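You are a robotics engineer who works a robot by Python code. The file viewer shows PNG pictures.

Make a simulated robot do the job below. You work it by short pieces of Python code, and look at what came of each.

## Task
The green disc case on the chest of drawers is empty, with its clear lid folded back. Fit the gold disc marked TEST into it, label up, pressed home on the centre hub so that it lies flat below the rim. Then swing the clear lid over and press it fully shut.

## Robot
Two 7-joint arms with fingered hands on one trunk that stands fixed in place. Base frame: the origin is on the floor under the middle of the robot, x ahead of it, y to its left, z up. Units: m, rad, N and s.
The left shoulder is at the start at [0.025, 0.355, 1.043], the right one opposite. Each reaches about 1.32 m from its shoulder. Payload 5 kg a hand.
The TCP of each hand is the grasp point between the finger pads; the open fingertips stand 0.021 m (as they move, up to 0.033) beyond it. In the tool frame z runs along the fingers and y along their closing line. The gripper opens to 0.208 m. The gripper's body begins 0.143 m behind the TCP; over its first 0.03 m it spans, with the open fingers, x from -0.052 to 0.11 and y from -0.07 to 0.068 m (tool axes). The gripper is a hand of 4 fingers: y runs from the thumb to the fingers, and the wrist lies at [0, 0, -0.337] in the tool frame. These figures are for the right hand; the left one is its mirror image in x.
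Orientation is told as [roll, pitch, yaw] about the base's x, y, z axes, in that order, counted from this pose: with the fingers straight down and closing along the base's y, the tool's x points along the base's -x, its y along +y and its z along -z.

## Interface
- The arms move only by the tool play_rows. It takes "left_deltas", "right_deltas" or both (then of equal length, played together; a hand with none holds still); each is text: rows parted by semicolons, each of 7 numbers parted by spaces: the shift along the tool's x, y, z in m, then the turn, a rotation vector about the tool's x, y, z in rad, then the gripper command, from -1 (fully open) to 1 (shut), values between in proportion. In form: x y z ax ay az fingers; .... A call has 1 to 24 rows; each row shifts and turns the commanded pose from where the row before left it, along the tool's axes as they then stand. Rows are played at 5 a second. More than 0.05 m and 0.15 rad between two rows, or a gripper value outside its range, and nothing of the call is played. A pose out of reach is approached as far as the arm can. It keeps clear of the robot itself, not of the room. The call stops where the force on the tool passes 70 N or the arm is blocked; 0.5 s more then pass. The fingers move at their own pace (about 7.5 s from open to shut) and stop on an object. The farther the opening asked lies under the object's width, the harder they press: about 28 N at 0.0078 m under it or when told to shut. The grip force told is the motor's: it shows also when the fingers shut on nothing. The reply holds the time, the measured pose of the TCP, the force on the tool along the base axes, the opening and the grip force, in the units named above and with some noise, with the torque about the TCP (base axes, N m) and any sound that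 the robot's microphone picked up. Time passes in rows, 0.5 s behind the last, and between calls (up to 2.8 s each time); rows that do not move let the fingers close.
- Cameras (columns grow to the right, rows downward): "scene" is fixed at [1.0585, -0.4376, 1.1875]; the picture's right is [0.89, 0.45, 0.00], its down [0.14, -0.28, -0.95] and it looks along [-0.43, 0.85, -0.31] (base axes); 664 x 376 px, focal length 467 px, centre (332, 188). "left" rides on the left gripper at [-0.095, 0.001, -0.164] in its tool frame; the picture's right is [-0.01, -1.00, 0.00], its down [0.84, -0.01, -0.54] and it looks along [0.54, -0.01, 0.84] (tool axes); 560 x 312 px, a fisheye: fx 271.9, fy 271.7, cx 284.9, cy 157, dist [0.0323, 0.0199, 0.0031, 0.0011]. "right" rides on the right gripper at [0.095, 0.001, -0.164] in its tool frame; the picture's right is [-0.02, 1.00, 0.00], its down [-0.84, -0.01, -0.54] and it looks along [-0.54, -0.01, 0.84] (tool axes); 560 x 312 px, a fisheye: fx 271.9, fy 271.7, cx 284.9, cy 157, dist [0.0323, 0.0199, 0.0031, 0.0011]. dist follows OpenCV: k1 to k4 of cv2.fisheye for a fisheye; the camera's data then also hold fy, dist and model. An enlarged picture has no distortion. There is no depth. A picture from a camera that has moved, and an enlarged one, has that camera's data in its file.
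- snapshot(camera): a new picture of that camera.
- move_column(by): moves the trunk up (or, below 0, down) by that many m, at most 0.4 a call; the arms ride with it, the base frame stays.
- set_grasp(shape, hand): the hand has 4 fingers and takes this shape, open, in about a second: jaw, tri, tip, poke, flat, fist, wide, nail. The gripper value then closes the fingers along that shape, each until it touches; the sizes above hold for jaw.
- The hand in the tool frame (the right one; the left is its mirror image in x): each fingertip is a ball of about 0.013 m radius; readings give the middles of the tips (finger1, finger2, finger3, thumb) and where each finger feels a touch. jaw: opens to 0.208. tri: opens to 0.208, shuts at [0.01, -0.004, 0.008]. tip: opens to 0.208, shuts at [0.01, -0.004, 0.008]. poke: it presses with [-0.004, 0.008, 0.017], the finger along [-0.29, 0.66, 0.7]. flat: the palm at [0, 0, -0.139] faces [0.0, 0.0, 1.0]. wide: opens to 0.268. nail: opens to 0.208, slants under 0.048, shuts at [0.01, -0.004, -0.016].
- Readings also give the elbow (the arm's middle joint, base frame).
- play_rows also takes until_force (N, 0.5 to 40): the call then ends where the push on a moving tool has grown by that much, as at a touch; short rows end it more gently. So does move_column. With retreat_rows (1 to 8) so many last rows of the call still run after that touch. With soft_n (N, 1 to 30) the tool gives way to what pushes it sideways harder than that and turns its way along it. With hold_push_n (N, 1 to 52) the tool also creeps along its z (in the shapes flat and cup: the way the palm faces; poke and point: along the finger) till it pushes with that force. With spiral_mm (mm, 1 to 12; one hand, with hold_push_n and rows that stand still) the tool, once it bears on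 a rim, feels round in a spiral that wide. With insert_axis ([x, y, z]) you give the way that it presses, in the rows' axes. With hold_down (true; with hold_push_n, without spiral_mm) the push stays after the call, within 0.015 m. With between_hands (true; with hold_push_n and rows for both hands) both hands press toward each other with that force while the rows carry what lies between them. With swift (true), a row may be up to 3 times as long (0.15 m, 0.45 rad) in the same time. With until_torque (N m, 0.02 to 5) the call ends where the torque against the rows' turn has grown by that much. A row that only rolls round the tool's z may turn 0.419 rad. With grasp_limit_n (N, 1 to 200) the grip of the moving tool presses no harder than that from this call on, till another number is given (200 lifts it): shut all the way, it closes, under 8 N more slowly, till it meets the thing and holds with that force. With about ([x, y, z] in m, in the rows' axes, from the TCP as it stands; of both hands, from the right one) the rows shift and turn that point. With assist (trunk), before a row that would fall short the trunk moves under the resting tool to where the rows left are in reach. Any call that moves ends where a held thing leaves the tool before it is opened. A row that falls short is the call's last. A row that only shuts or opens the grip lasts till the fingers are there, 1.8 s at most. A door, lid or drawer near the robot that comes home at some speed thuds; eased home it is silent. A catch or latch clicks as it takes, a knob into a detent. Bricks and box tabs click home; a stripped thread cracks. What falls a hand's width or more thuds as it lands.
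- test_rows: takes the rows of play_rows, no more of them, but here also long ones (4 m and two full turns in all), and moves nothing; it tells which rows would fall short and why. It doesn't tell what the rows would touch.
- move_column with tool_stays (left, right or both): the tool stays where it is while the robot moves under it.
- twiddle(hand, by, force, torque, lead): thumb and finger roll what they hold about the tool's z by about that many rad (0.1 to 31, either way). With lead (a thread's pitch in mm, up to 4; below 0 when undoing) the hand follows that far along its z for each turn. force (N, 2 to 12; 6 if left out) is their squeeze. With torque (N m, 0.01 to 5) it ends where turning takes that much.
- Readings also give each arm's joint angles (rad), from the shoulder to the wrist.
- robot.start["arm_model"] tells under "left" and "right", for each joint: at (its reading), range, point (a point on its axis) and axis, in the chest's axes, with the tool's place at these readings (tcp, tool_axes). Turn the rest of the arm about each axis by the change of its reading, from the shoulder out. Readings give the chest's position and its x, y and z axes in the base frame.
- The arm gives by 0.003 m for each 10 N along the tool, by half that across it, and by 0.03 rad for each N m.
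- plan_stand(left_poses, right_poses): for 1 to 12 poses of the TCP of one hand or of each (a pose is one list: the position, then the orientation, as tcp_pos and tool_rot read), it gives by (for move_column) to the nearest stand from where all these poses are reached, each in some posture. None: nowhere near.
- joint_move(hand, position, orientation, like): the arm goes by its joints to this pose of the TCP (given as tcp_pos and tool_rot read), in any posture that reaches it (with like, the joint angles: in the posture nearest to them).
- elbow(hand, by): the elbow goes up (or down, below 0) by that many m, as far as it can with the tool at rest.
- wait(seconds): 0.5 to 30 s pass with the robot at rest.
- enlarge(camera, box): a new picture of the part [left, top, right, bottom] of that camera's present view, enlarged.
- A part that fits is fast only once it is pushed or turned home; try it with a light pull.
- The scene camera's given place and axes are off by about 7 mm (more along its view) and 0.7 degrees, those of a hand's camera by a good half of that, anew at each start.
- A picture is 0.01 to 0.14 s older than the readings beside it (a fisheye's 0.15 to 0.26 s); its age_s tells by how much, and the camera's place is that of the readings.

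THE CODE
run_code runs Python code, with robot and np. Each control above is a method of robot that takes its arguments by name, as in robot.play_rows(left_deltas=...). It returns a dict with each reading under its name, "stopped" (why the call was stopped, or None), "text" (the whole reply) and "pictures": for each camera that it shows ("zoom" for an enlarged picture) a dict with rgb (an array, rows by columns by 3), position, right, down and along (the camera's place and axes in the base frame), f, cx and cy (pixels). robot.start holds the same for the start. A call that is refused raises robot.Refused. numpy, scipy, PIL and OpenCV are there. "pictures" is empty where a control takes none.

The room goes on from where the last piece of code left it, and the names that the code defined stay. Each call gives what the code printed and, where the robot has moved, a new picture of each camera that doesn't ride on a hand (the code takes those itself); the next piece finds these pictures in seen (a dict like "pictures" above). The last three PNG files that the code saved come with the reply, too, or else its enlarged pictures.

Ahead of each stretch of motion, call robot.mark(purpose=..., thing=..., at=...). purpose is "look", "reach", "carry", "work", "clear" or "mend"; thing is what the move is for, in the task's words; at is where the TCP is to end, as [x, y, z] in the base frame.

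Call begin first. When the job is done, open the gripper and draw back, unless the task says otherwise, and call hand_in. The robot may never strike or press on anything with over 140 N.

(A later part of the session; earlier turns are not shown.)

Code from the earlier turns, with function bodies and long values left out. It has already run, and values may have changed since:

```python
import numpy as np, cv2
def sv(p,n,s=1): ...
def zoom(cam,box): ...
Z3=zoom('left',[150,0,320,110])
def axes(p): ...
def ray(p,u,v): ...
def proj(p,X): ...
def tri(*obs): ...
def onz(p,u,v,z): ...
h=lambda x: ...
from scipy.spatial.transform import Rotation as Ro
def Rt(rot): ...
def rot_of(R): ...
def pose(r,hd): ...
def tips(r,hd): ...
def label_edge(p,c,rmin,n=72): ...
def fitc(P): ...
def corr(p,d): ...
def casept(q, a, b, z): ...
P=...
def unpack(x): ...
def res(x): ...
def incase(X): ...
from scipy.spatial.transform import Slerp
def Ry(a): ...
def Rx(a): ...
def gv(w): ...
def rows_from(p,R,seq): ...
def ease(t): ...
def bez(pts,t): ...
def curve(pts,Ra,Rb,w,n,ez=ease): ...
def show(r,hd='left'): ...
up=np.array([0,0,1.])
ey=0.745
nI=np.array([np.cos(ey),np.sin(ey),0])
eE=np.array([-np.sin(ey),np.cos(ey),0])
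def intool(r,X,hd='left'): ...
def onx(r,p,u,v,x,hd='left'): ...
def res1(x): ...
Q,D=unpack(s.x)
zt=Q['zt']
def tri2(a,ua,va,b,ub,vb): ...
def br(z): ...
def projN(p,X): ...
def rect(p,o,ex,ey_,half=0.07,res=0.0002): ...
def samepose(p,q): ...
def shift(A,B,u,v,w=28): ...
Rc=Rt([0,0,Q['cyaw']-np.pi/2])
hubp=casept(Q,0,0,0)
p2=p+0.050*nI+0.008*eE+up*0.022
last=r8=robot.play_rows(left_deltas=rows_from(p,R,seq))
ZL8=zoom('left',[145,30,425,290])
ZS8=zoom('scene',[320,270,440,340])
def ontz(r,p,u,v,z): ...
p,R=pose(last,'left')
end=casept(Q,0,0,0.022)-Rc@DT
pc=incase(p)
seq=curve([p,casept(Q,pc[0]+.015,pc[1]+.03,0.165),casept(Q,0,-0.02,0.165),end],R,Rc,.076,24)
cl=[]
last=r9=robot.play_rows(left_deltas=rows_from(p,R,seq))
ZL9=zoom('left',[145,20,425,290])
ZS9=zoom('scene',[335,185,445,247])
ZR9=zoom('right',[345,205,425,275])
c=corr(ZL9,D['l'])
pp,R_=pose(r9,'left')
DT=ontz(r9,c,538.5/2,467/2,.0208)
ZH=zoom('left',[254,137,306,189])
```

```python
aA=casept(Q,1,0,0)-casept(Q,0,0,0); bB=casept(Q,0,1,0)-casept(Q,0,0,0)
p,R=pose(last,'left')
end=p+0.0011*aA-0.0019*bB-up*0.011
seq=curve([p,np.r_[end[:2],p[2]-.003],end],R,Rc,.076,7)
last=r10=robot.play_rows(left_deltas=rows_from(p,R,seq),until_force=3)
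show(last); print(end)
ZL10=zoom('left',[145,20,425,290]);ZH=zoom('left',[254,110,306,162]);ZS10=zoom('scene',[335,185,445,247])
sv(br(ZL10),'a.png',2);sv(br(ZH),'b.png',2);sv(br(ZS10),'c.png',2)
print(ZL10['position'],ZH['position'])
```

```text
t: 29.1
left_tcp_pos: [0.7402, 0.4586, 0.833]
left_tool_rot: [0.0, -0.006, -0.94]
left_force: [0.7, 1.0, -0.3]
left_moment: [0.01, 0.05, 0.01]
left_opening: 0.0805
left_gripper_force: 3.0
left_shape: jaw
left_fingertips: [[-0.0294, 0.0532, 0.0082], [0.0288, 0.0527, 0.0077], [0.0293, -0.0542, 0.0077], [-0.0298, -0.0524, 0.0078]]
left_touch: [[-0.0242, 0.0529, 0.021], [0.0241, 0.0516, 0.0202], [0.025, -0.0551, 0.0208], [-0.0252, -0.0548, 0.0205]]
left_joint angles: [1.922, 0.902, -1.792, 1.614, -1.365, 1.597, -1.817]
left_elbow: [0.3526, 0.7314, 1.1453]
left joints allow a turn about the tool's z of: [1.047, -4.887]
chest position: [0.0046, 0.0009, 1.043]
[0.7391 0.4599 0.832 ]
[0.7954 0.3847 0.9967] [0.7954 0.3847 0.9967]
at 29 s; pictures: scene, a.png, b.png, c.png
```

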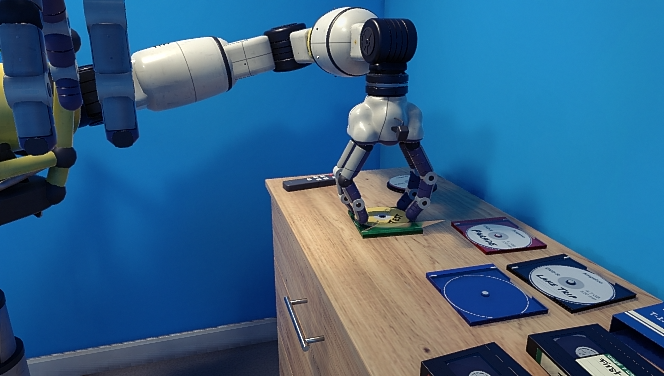

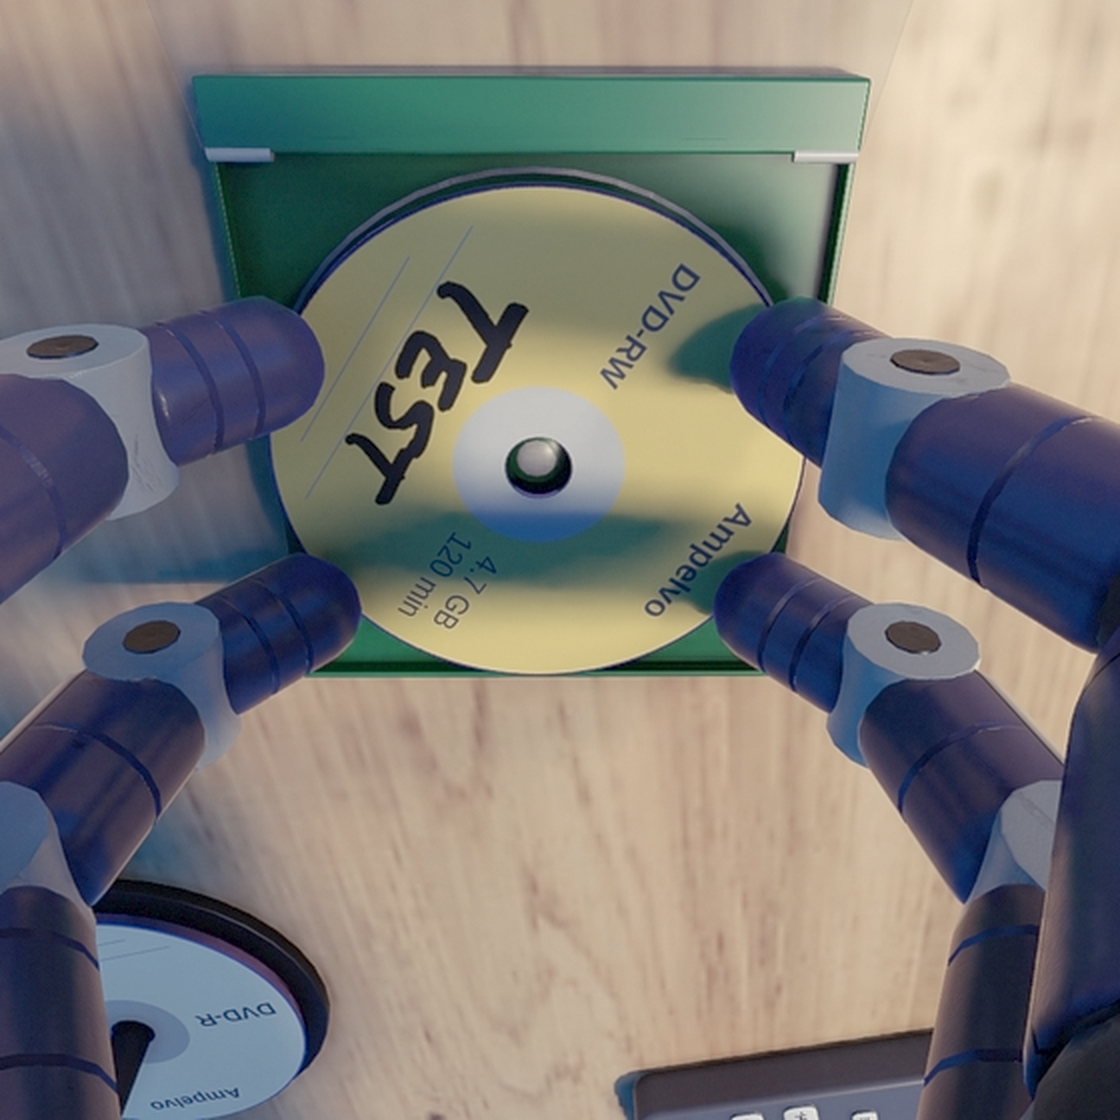

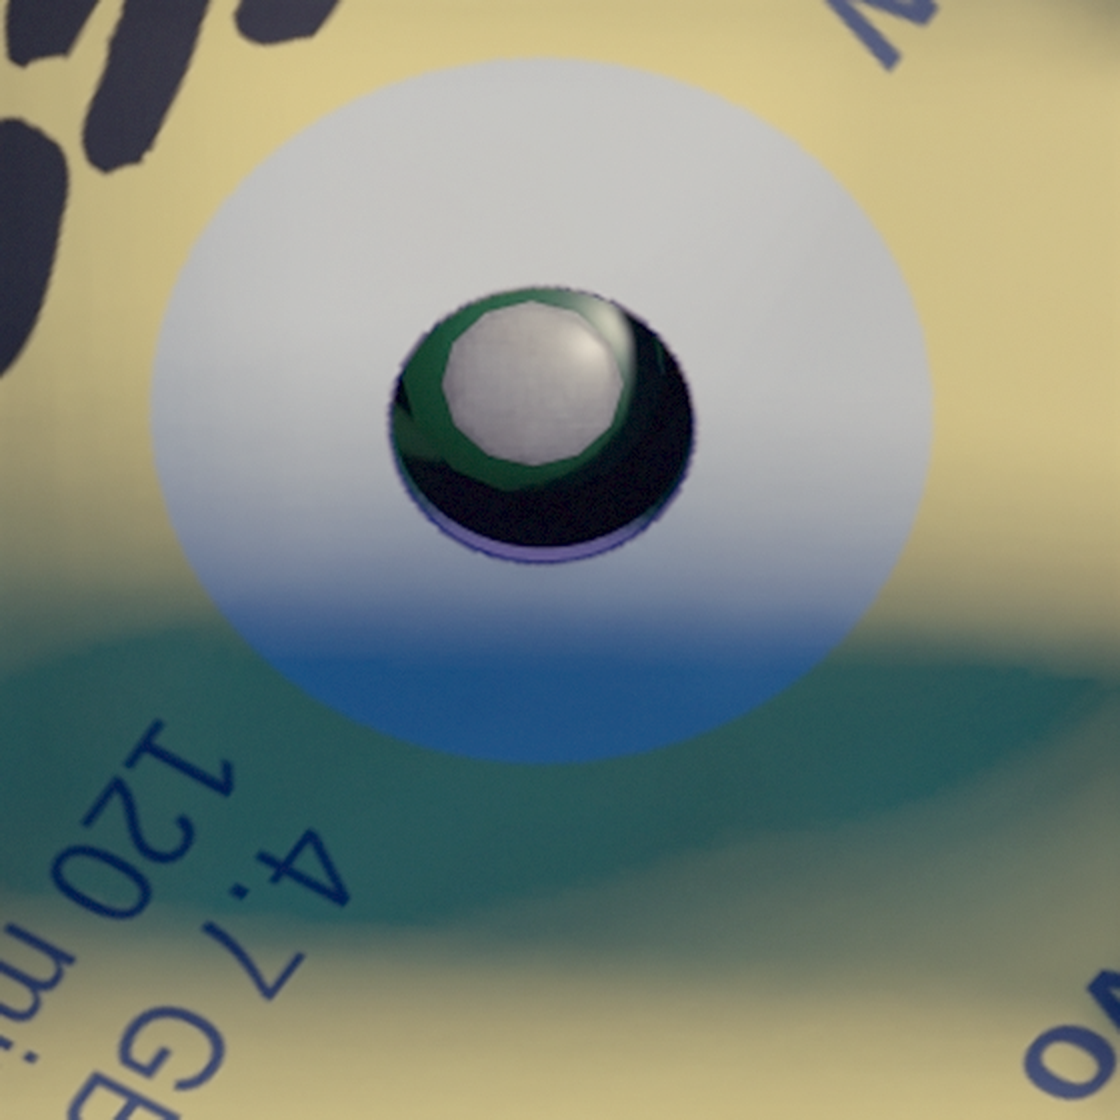

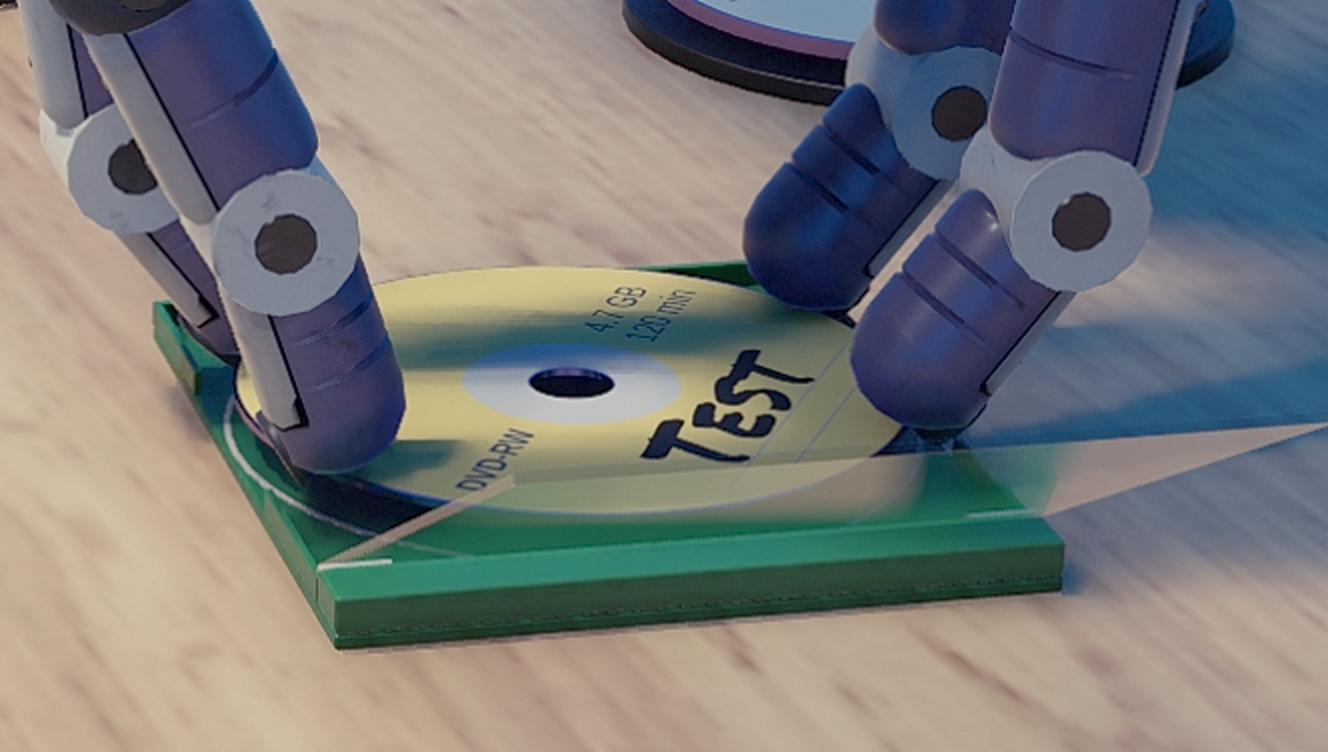

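```python
p,R=pose(last,'left')
dz=np.cumsum([.0008,.001,.001,.0008,.0007,.0006,.0006,.0006,.0006,.0006])
seq=[(p+0.0004*aA*min(1,(i+1)/2)-up*d,Rc@Ry(0.0),.076) for i,d in enumerate(dz)]
seq=[(a,Slerp([0,1],Ro.from_matrix([R,Rc]))(0.5).as_matrix(),w) for a,b,w in seq]
last=r11=robot.play_rows(left_deltas=rows_from(p,R,seq),until_force=2.5)
show(last)
ZL11=zoom('left',[145,20,425,290]);ZH=zoom('left',[254,110,306,162]);ZS11=zoom('scene',[335,185,445,247])
sv(br(ZL11),'a.png',2);sv(br(ZH),'b.png',2);sv(br(ZS11),'c.png',2)
```

```text
t: 31.8
left_tcp_pos: [0.74, 0.4593, 0.8266]
left_tool_rot: [-0.006, 0.004, -0.94]
left_force: [0.2, -0.4, 0.6]
left_moment: [0.02, -0.11, -0.01]
left_opening: 0.0805
left_gripper_force: 3.0
left_shape: jaw
left_fingertips: [[-0.0294, 0.0532, 0.0082], [0.0288, 0.0527, 0.0077], [0.0289, -0.055, 0.009], [-0.0298, -0.0524, 0.0078]]
left_touch: [[-0.0271, 0.0536, 0.0214], [0.0239, 0.0527, 0.0211], [0.0251, -0.0547, 0.0211], [-0.0236, -0.0562, 0.0217]]
left_joint angles: [1.913, 0.897, -1.792, 1.607, -1.367, 1.6, -1.82]
left_elbow: [0.3562, 0.7315, 1.1437]
left joints allow a turn about the tool's z of: [1.047, -4.887]
chest position: [0.0045, 0.0009, 1.0431]
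stopped in row 10 (left hand): the force on the tool changed by as much as was asked; the commanded pose now lies on the row's line, as far along as the tool got
at 32 s; pictures: scene, a.png, b.png, c.png
```

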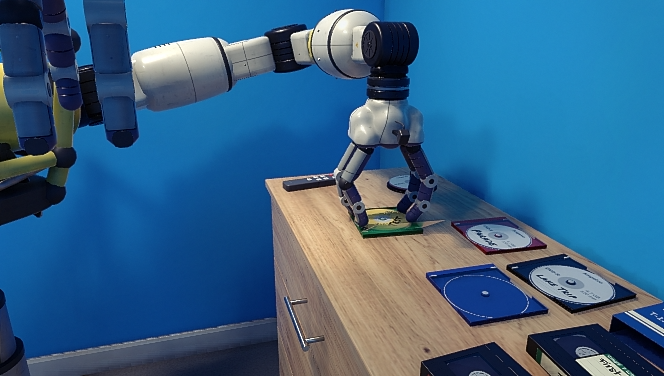

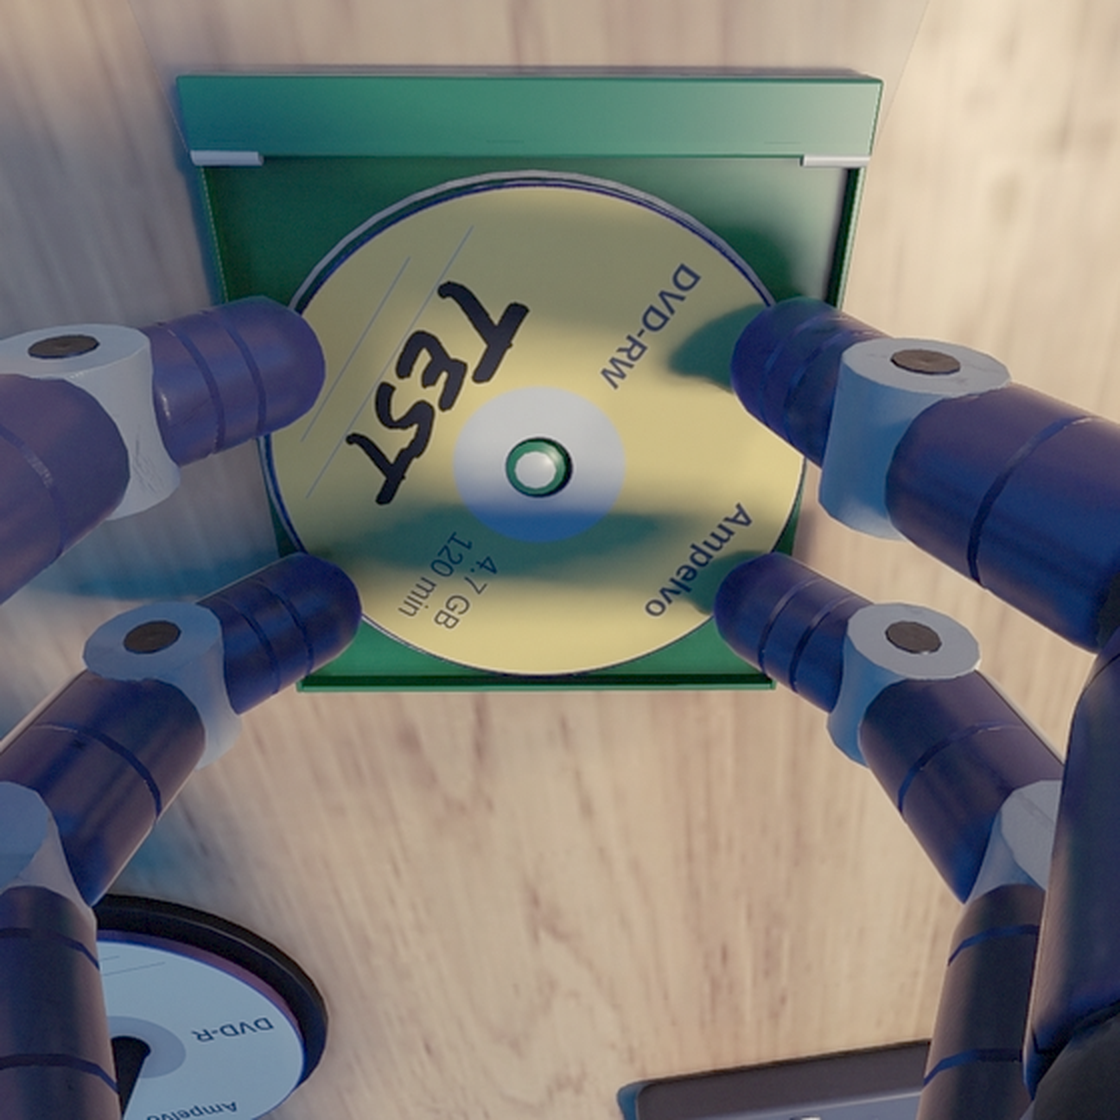

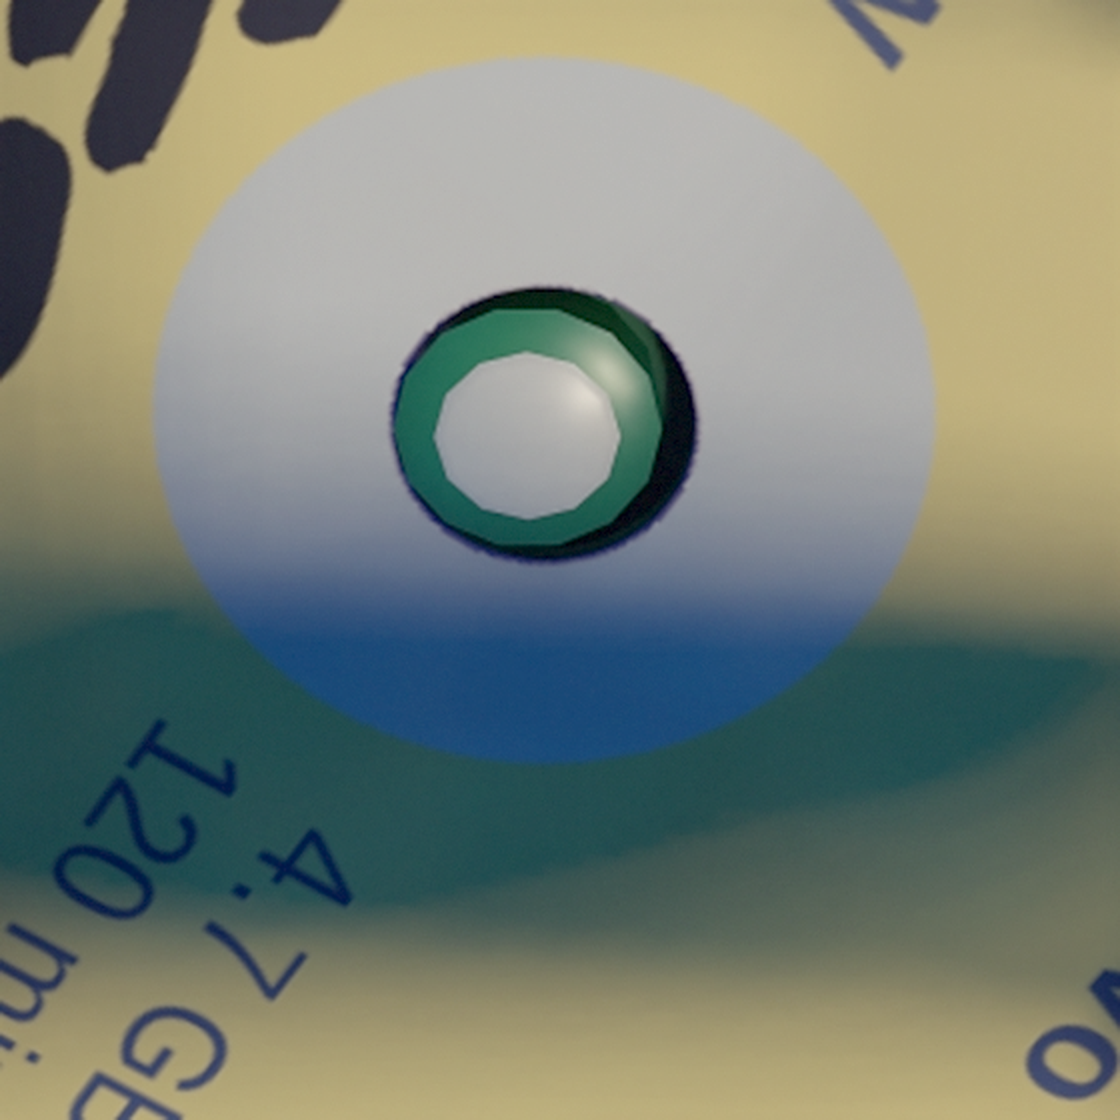

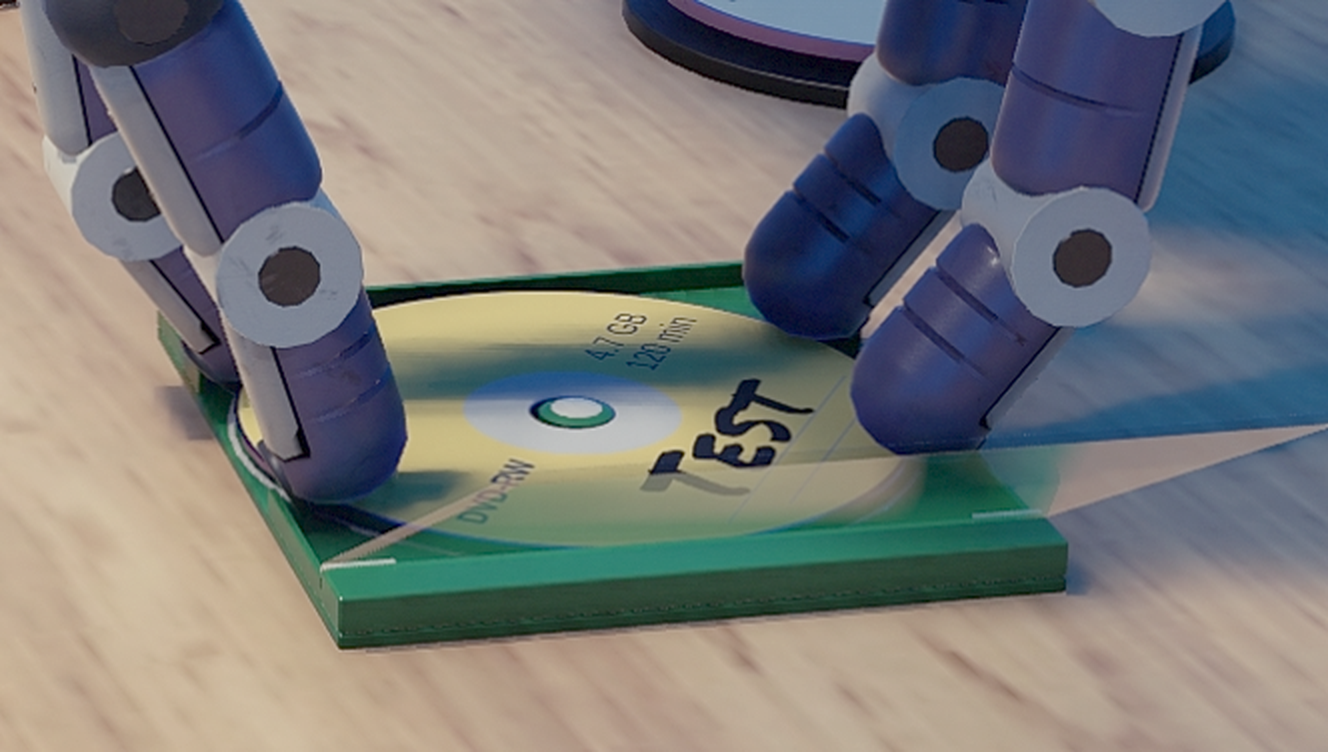

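```python
p,R=pose(last,'left')
robot.mark(purpose='clear',thing='gold disc marked TEST',at=[float(v) for v in p+up*.003])
seq=[(p+up*.0007,R,.076),(p+up*.0015+.0004*aA,R,.0895),(p+up*.0022+.0008*aA,R,.0895),(p+up*.0025+.0008*aA,R,.0895)]
last=r12=robot.play_rows(left_deltas=rows_from(p,R,seq))
show(last)
ZL12=zoom('left',[145,20,425,290]);ZH=zoom('left',[254,110,306,162]);ZS12=zoom('scene',[335,185,445,247])
sv(br(ZL12),'a.png',2);sv(br(ZH),'b.png',2);sv(br(ZS12),'c.png',2)
```

```text
t: 33.5
left_tcp_pos: [0.7403, 0.4596, 0.8303]
left_tool_rot: [-0.005, 0.002, -0.939]
left_force: [0.3, -1.3, 2.8]
left_moment: [-0.01, -0.06, 0.05]
left_opening: 0.0882
left_gripper_force: 0.0
left_shape: jaw
left_fingertips: [[-0.0286, 0.0569, 0.008], [0.0294, 0.0574, 0.0077], [0.0293, -0.0574, 0.0097], [-0.0296, -0.0566, 0.008]]
left_touch: [[-0.0375, 0.059, 0.0209], [0.0289, 0.0595, 0.0216], -, [-0.0316, -0.0635, 0.022]]
left_joint angles: [1.915, 0.895, -1.791, 1.604, -1.367, 1.602, -1.82]
left_elbow: [0.3556, 0.7302, 1.1417]
left joints allow a turn about the tool's z of: [1.047, -4.887]
chest position: [0.0044, 0.0009, 1.0431]
at 34 s; pictures: scene, a.png, b.png, c.png
```

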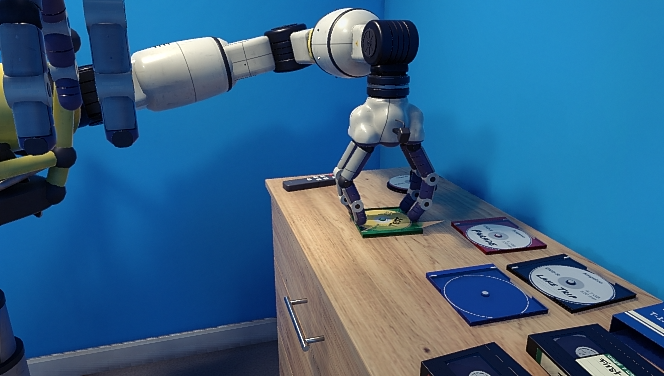

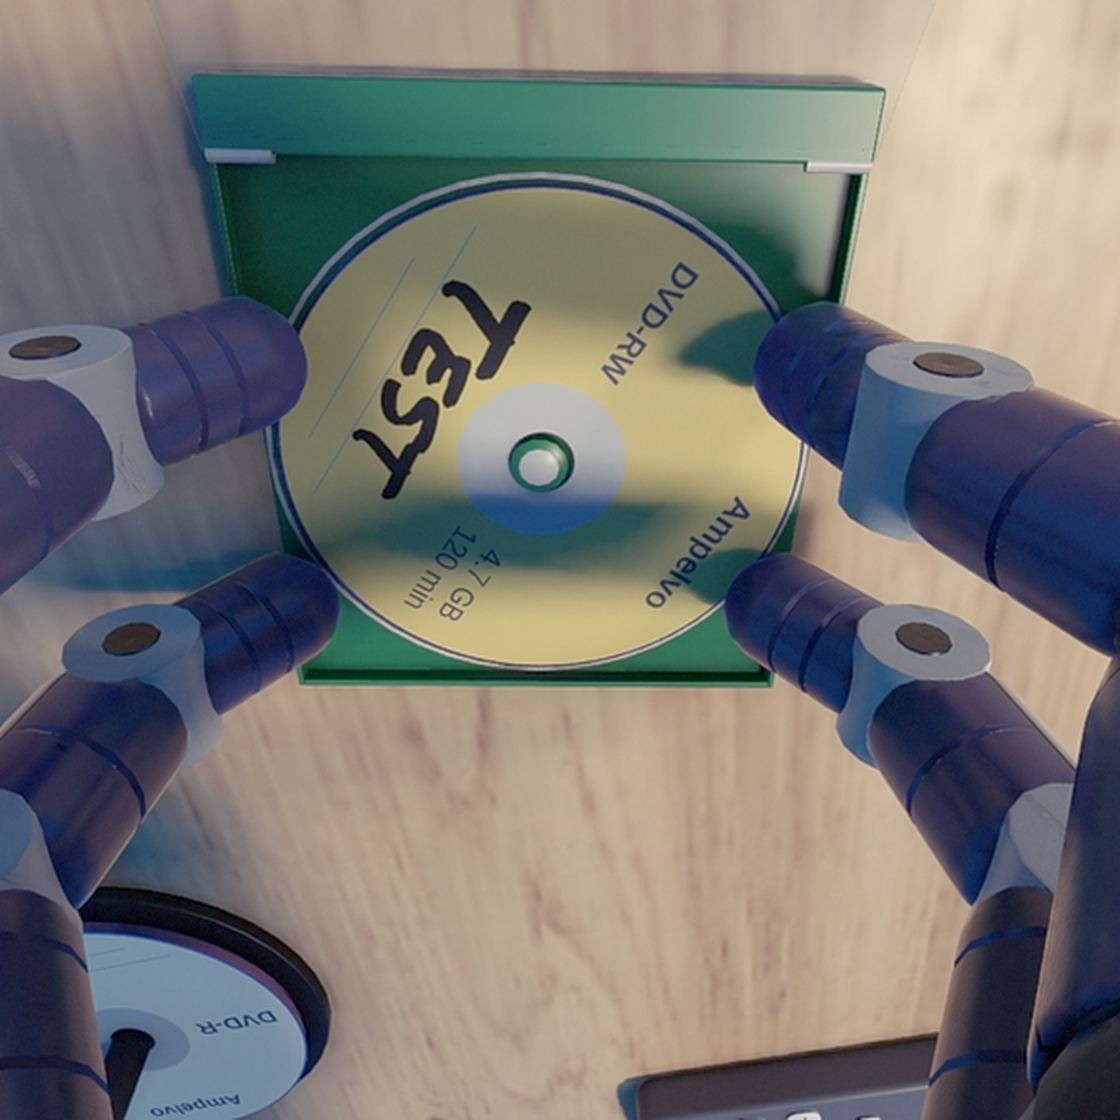

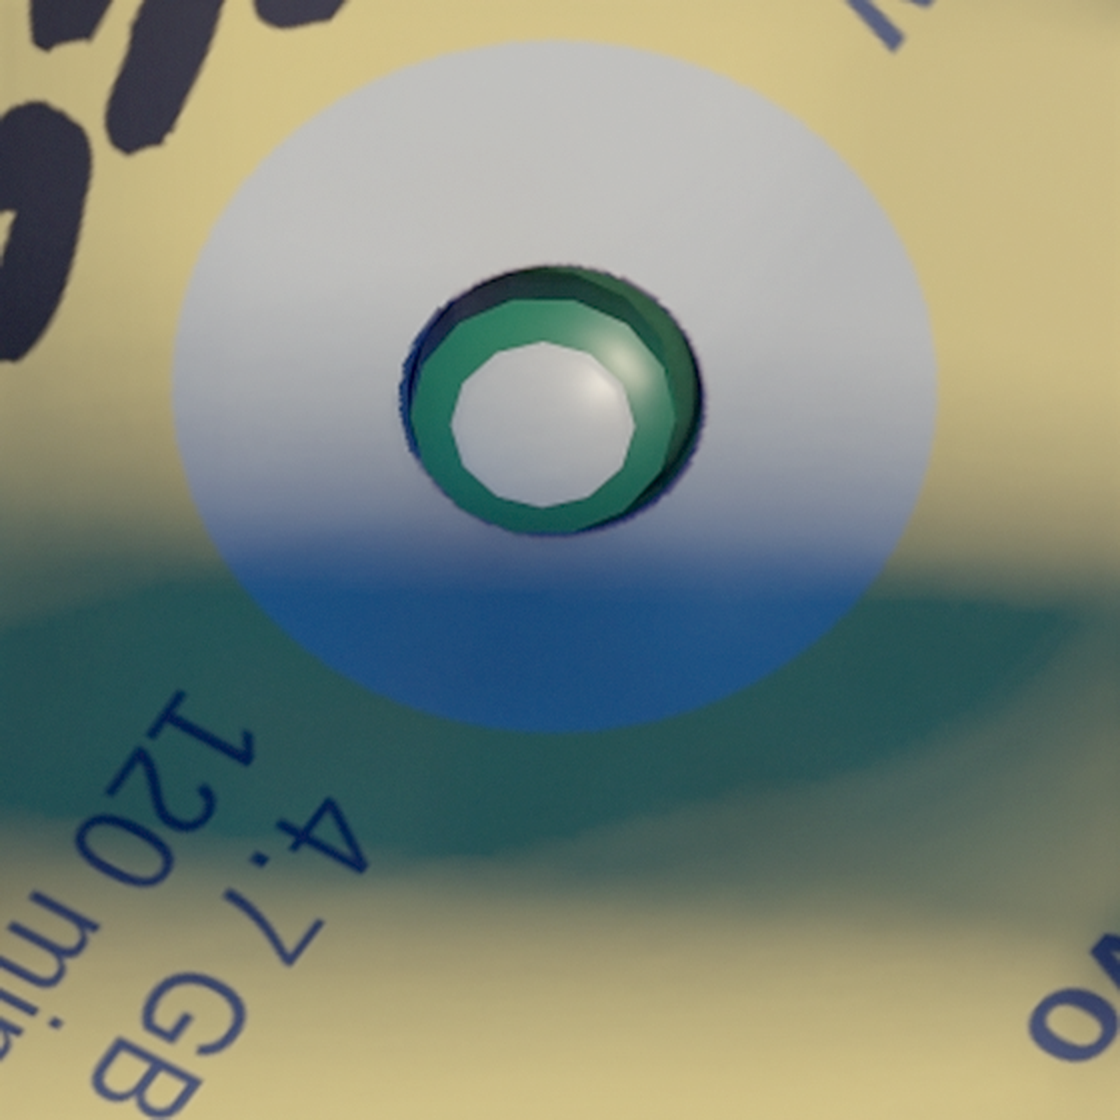

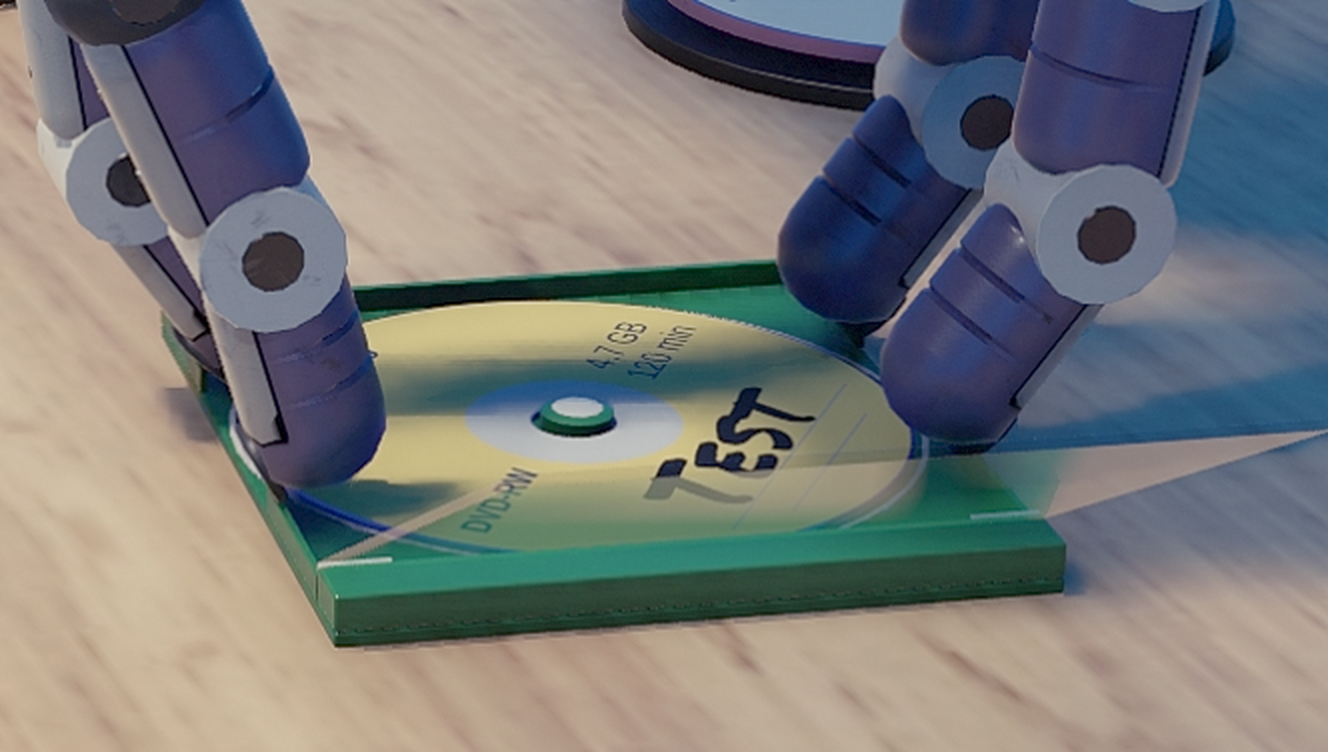

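```python
c=corr(ZL12,D['l']); hb=onz(c,539.5/2,467/2,zt+.0073); k1=onz(c,193/2,74/2,zt+.009);k2=onz(c,886/2,87/2,zt+.009)
print(incase(hb),np.arctan2(*(k1-k2)[1::-1]))
Q['cx'],Q['cy']=hb[:2]; Q['cyaw']=float(np.arctan2(*(k1-k2)[1::-1]))
aA=casept(Q,1,0,0)-casept(Q,0,0,0); bB=casept(Q,0,1,0)-casept(Q,0,0,0)
p,R=pose(last,'left'); Rl=Rt([0,0,Q['cyaw']])
end=casept(Q,0,0,0.036)
robot.mark(purpose='work',thing='gold disc marked TEST',at=[float(v) for v in casept(Q,0,0,0.027)])
p1=p+up*.007
seq=[(p+up*.0015,R,.0895),(p+up*.004,R,.0895),(p1,R,.0895)]+curve([p1,p1+up*.008,end],R,Rl,.026,18)
last=r13=robot.play_rows(left_deltas=rows_from(p,R,seq),grasp_limit_n=10)
show(last); print(end)
ZL13=zoom('left',[145,20,425,290]);ZS13=zoom('scene',[335,185,445,247]);ZR13=zoom('right',[345,205,425,275])
sv(br(ZL13),'a.png',2);sv(br(ZS13),'b.png',2);sv(br(ZR13),'c.png',2)
```

```text
[0.0013 0.0007 0.0073] 0.623781857053355
t: 38.5
left_tcp_pos: [0.7389, 0.4585, 0.835]
left_tool_rot: [-0.001, -0.003, 0.624]
left_force: [1.2, 0.2, -0.2]
left_moment: [0.0, 0.0, 0.02]
left_opening: 0.0259
left_gripper_force: 0.0
left_shape: jaw
left_fingertips: [[-0.0292, 0.0261, 0.0082], [0.0288, 0.0261, 0.0089], [0.0295, -0.0257, 0.0083], [-0.0301, -0.0264, 0.0079]]
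left_joint angles: [1.981, 0.888, -1.876, 1.614, -1.332, 1.564, -0.26]
left_elbow: [0.3505, 0.7278, 1.1678]
left joints allow a turn about the tool's z of: [2.618, -3.316]
chest position: [0.0045, 0.0009, 1.0434]
[0.739 0.459 0.836]
at 38 s; pictures: scene, a.png, b.png, c.png
```

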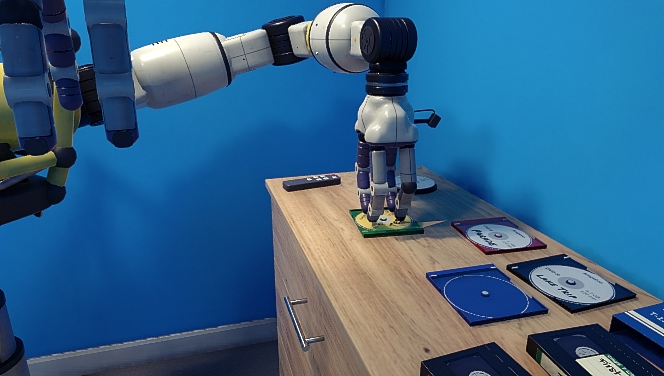

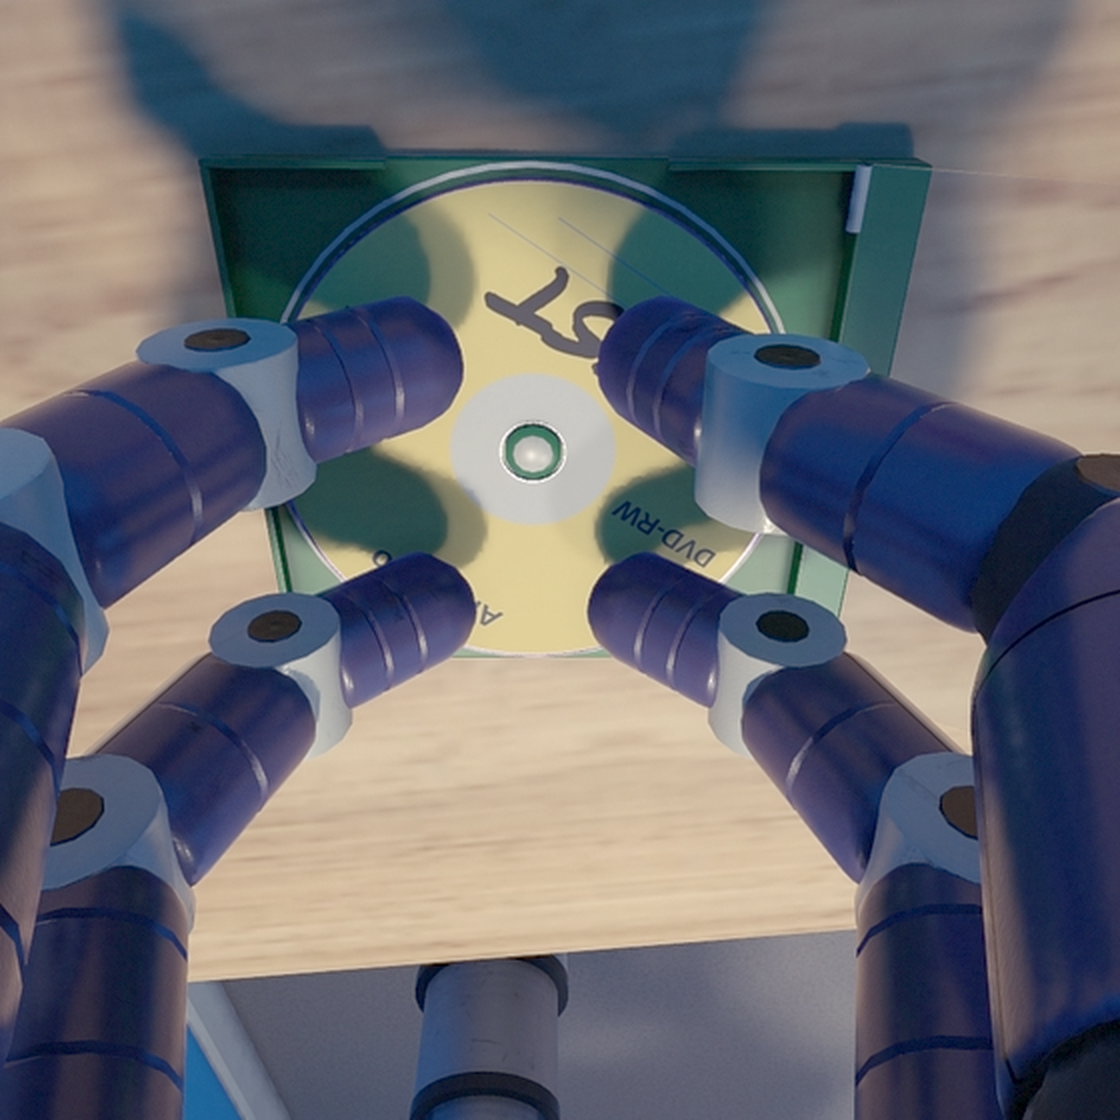

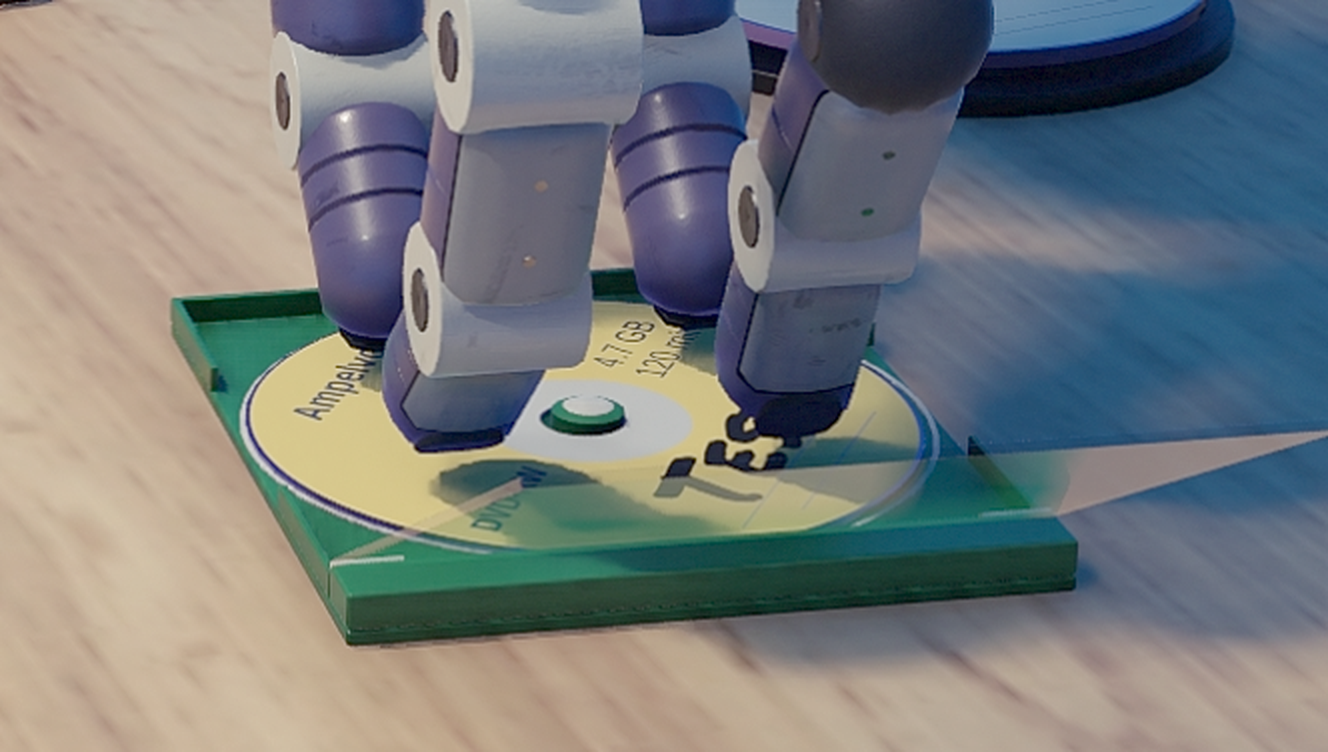

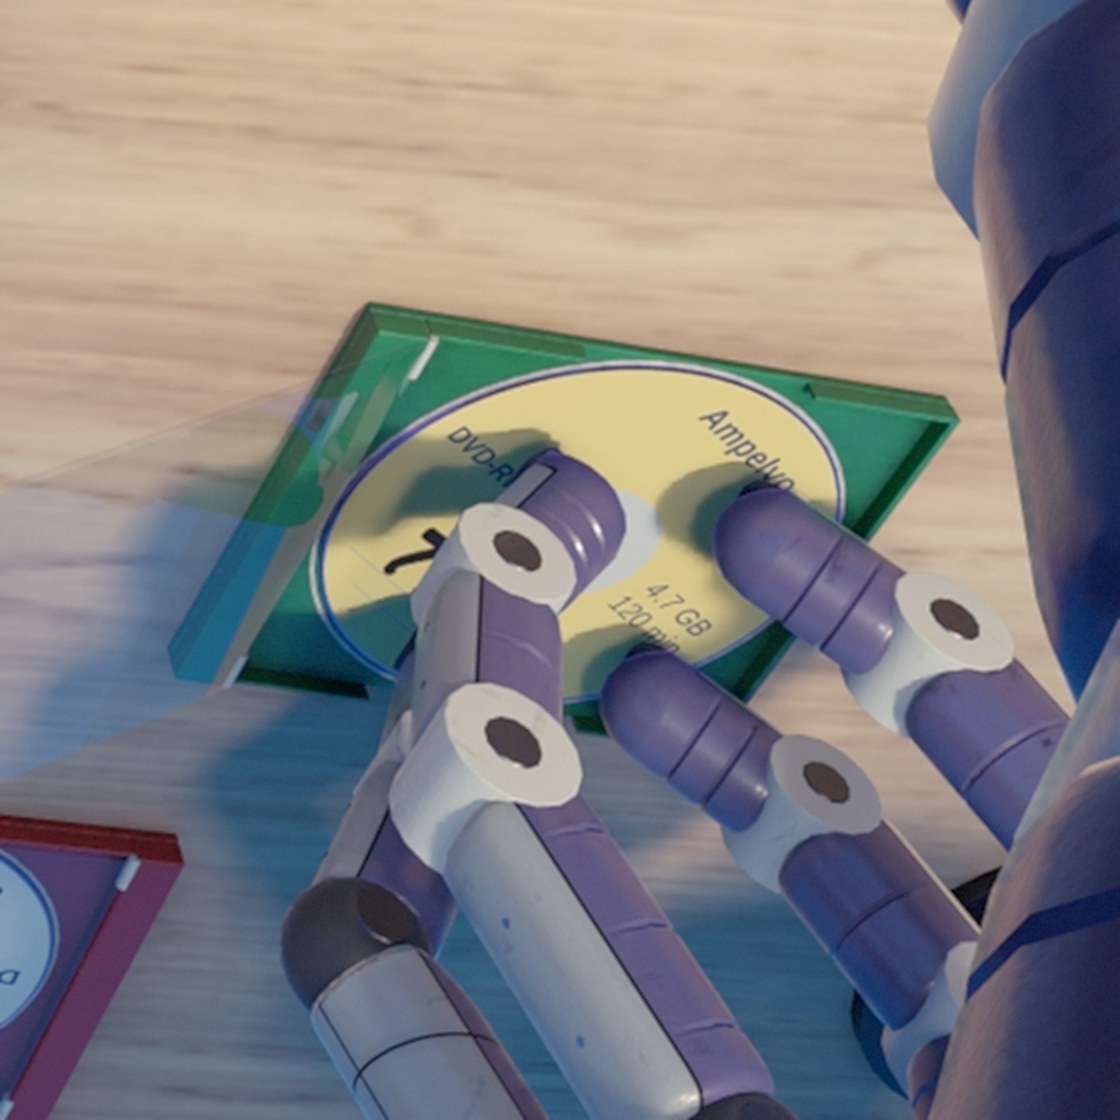

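```python
HB=[365,205,401,225]
ZB0=zoom('scene',HB)
p,R=pose(last,'left')
seq=[(p+.0012*aA,R,.026)]*9
last=r14=robot.play_rows(left_deltas=rows_from(p,R,seq),hold_push_n=15)
show(last)
ZL14=zoom('left',[145,20,425,290]);ZS14=zoom('scene',[335,185,445,247]);ZB1=zoom('scene',HB)
sv(br(ZL14),'a.png',2);sv(br(ZS14),'b.png',2);sv(np.hstack([br(ZB0),br(ZB1)]),'c.png')
```

```text
t: 40.8
left_tcp_pos: [0.7404, 0.4606, 0.8267]
left_tool_rot: [-0.002, -0.001, 0.624]
left_force: [-0.3, 0.7, 15.5]
left_mean force: [-0.11, 0.38, 13.6]
left_moment: [-0.05, 0.18, -0.01]
left_opening: 0.0265
left_gripper_force: 0.0
left_shape: jaw
left_fingertips: [[-0.0287, 0.0244, 0.0083], [0.0295, 0.0246, 0.0077], [0.0283, -0.0263, 0.0079], [-0.0296, -0.0262, 0.0081]]
left_touch: [[-0.0275, 0.0222, 0.0236], [0.0313, 0.0238, 0.0223], [0.0312, -0.0235, 0.0226], [-0.0282, -0.0277, 0.0231]]
left_joint angles: [1.969, 0.89, -1.874, 1.613, -1.339, 1.555, -0.264]
left_elbow: [0.3544, 0.7282, 1.1593]
left joints allow a turn about the tool's z of: [2.618, -3.316]
chest position: [0.0048, 0.0006, 1.0445]
at 41 s; pictures: scene, a.png, b.png, c.png
```

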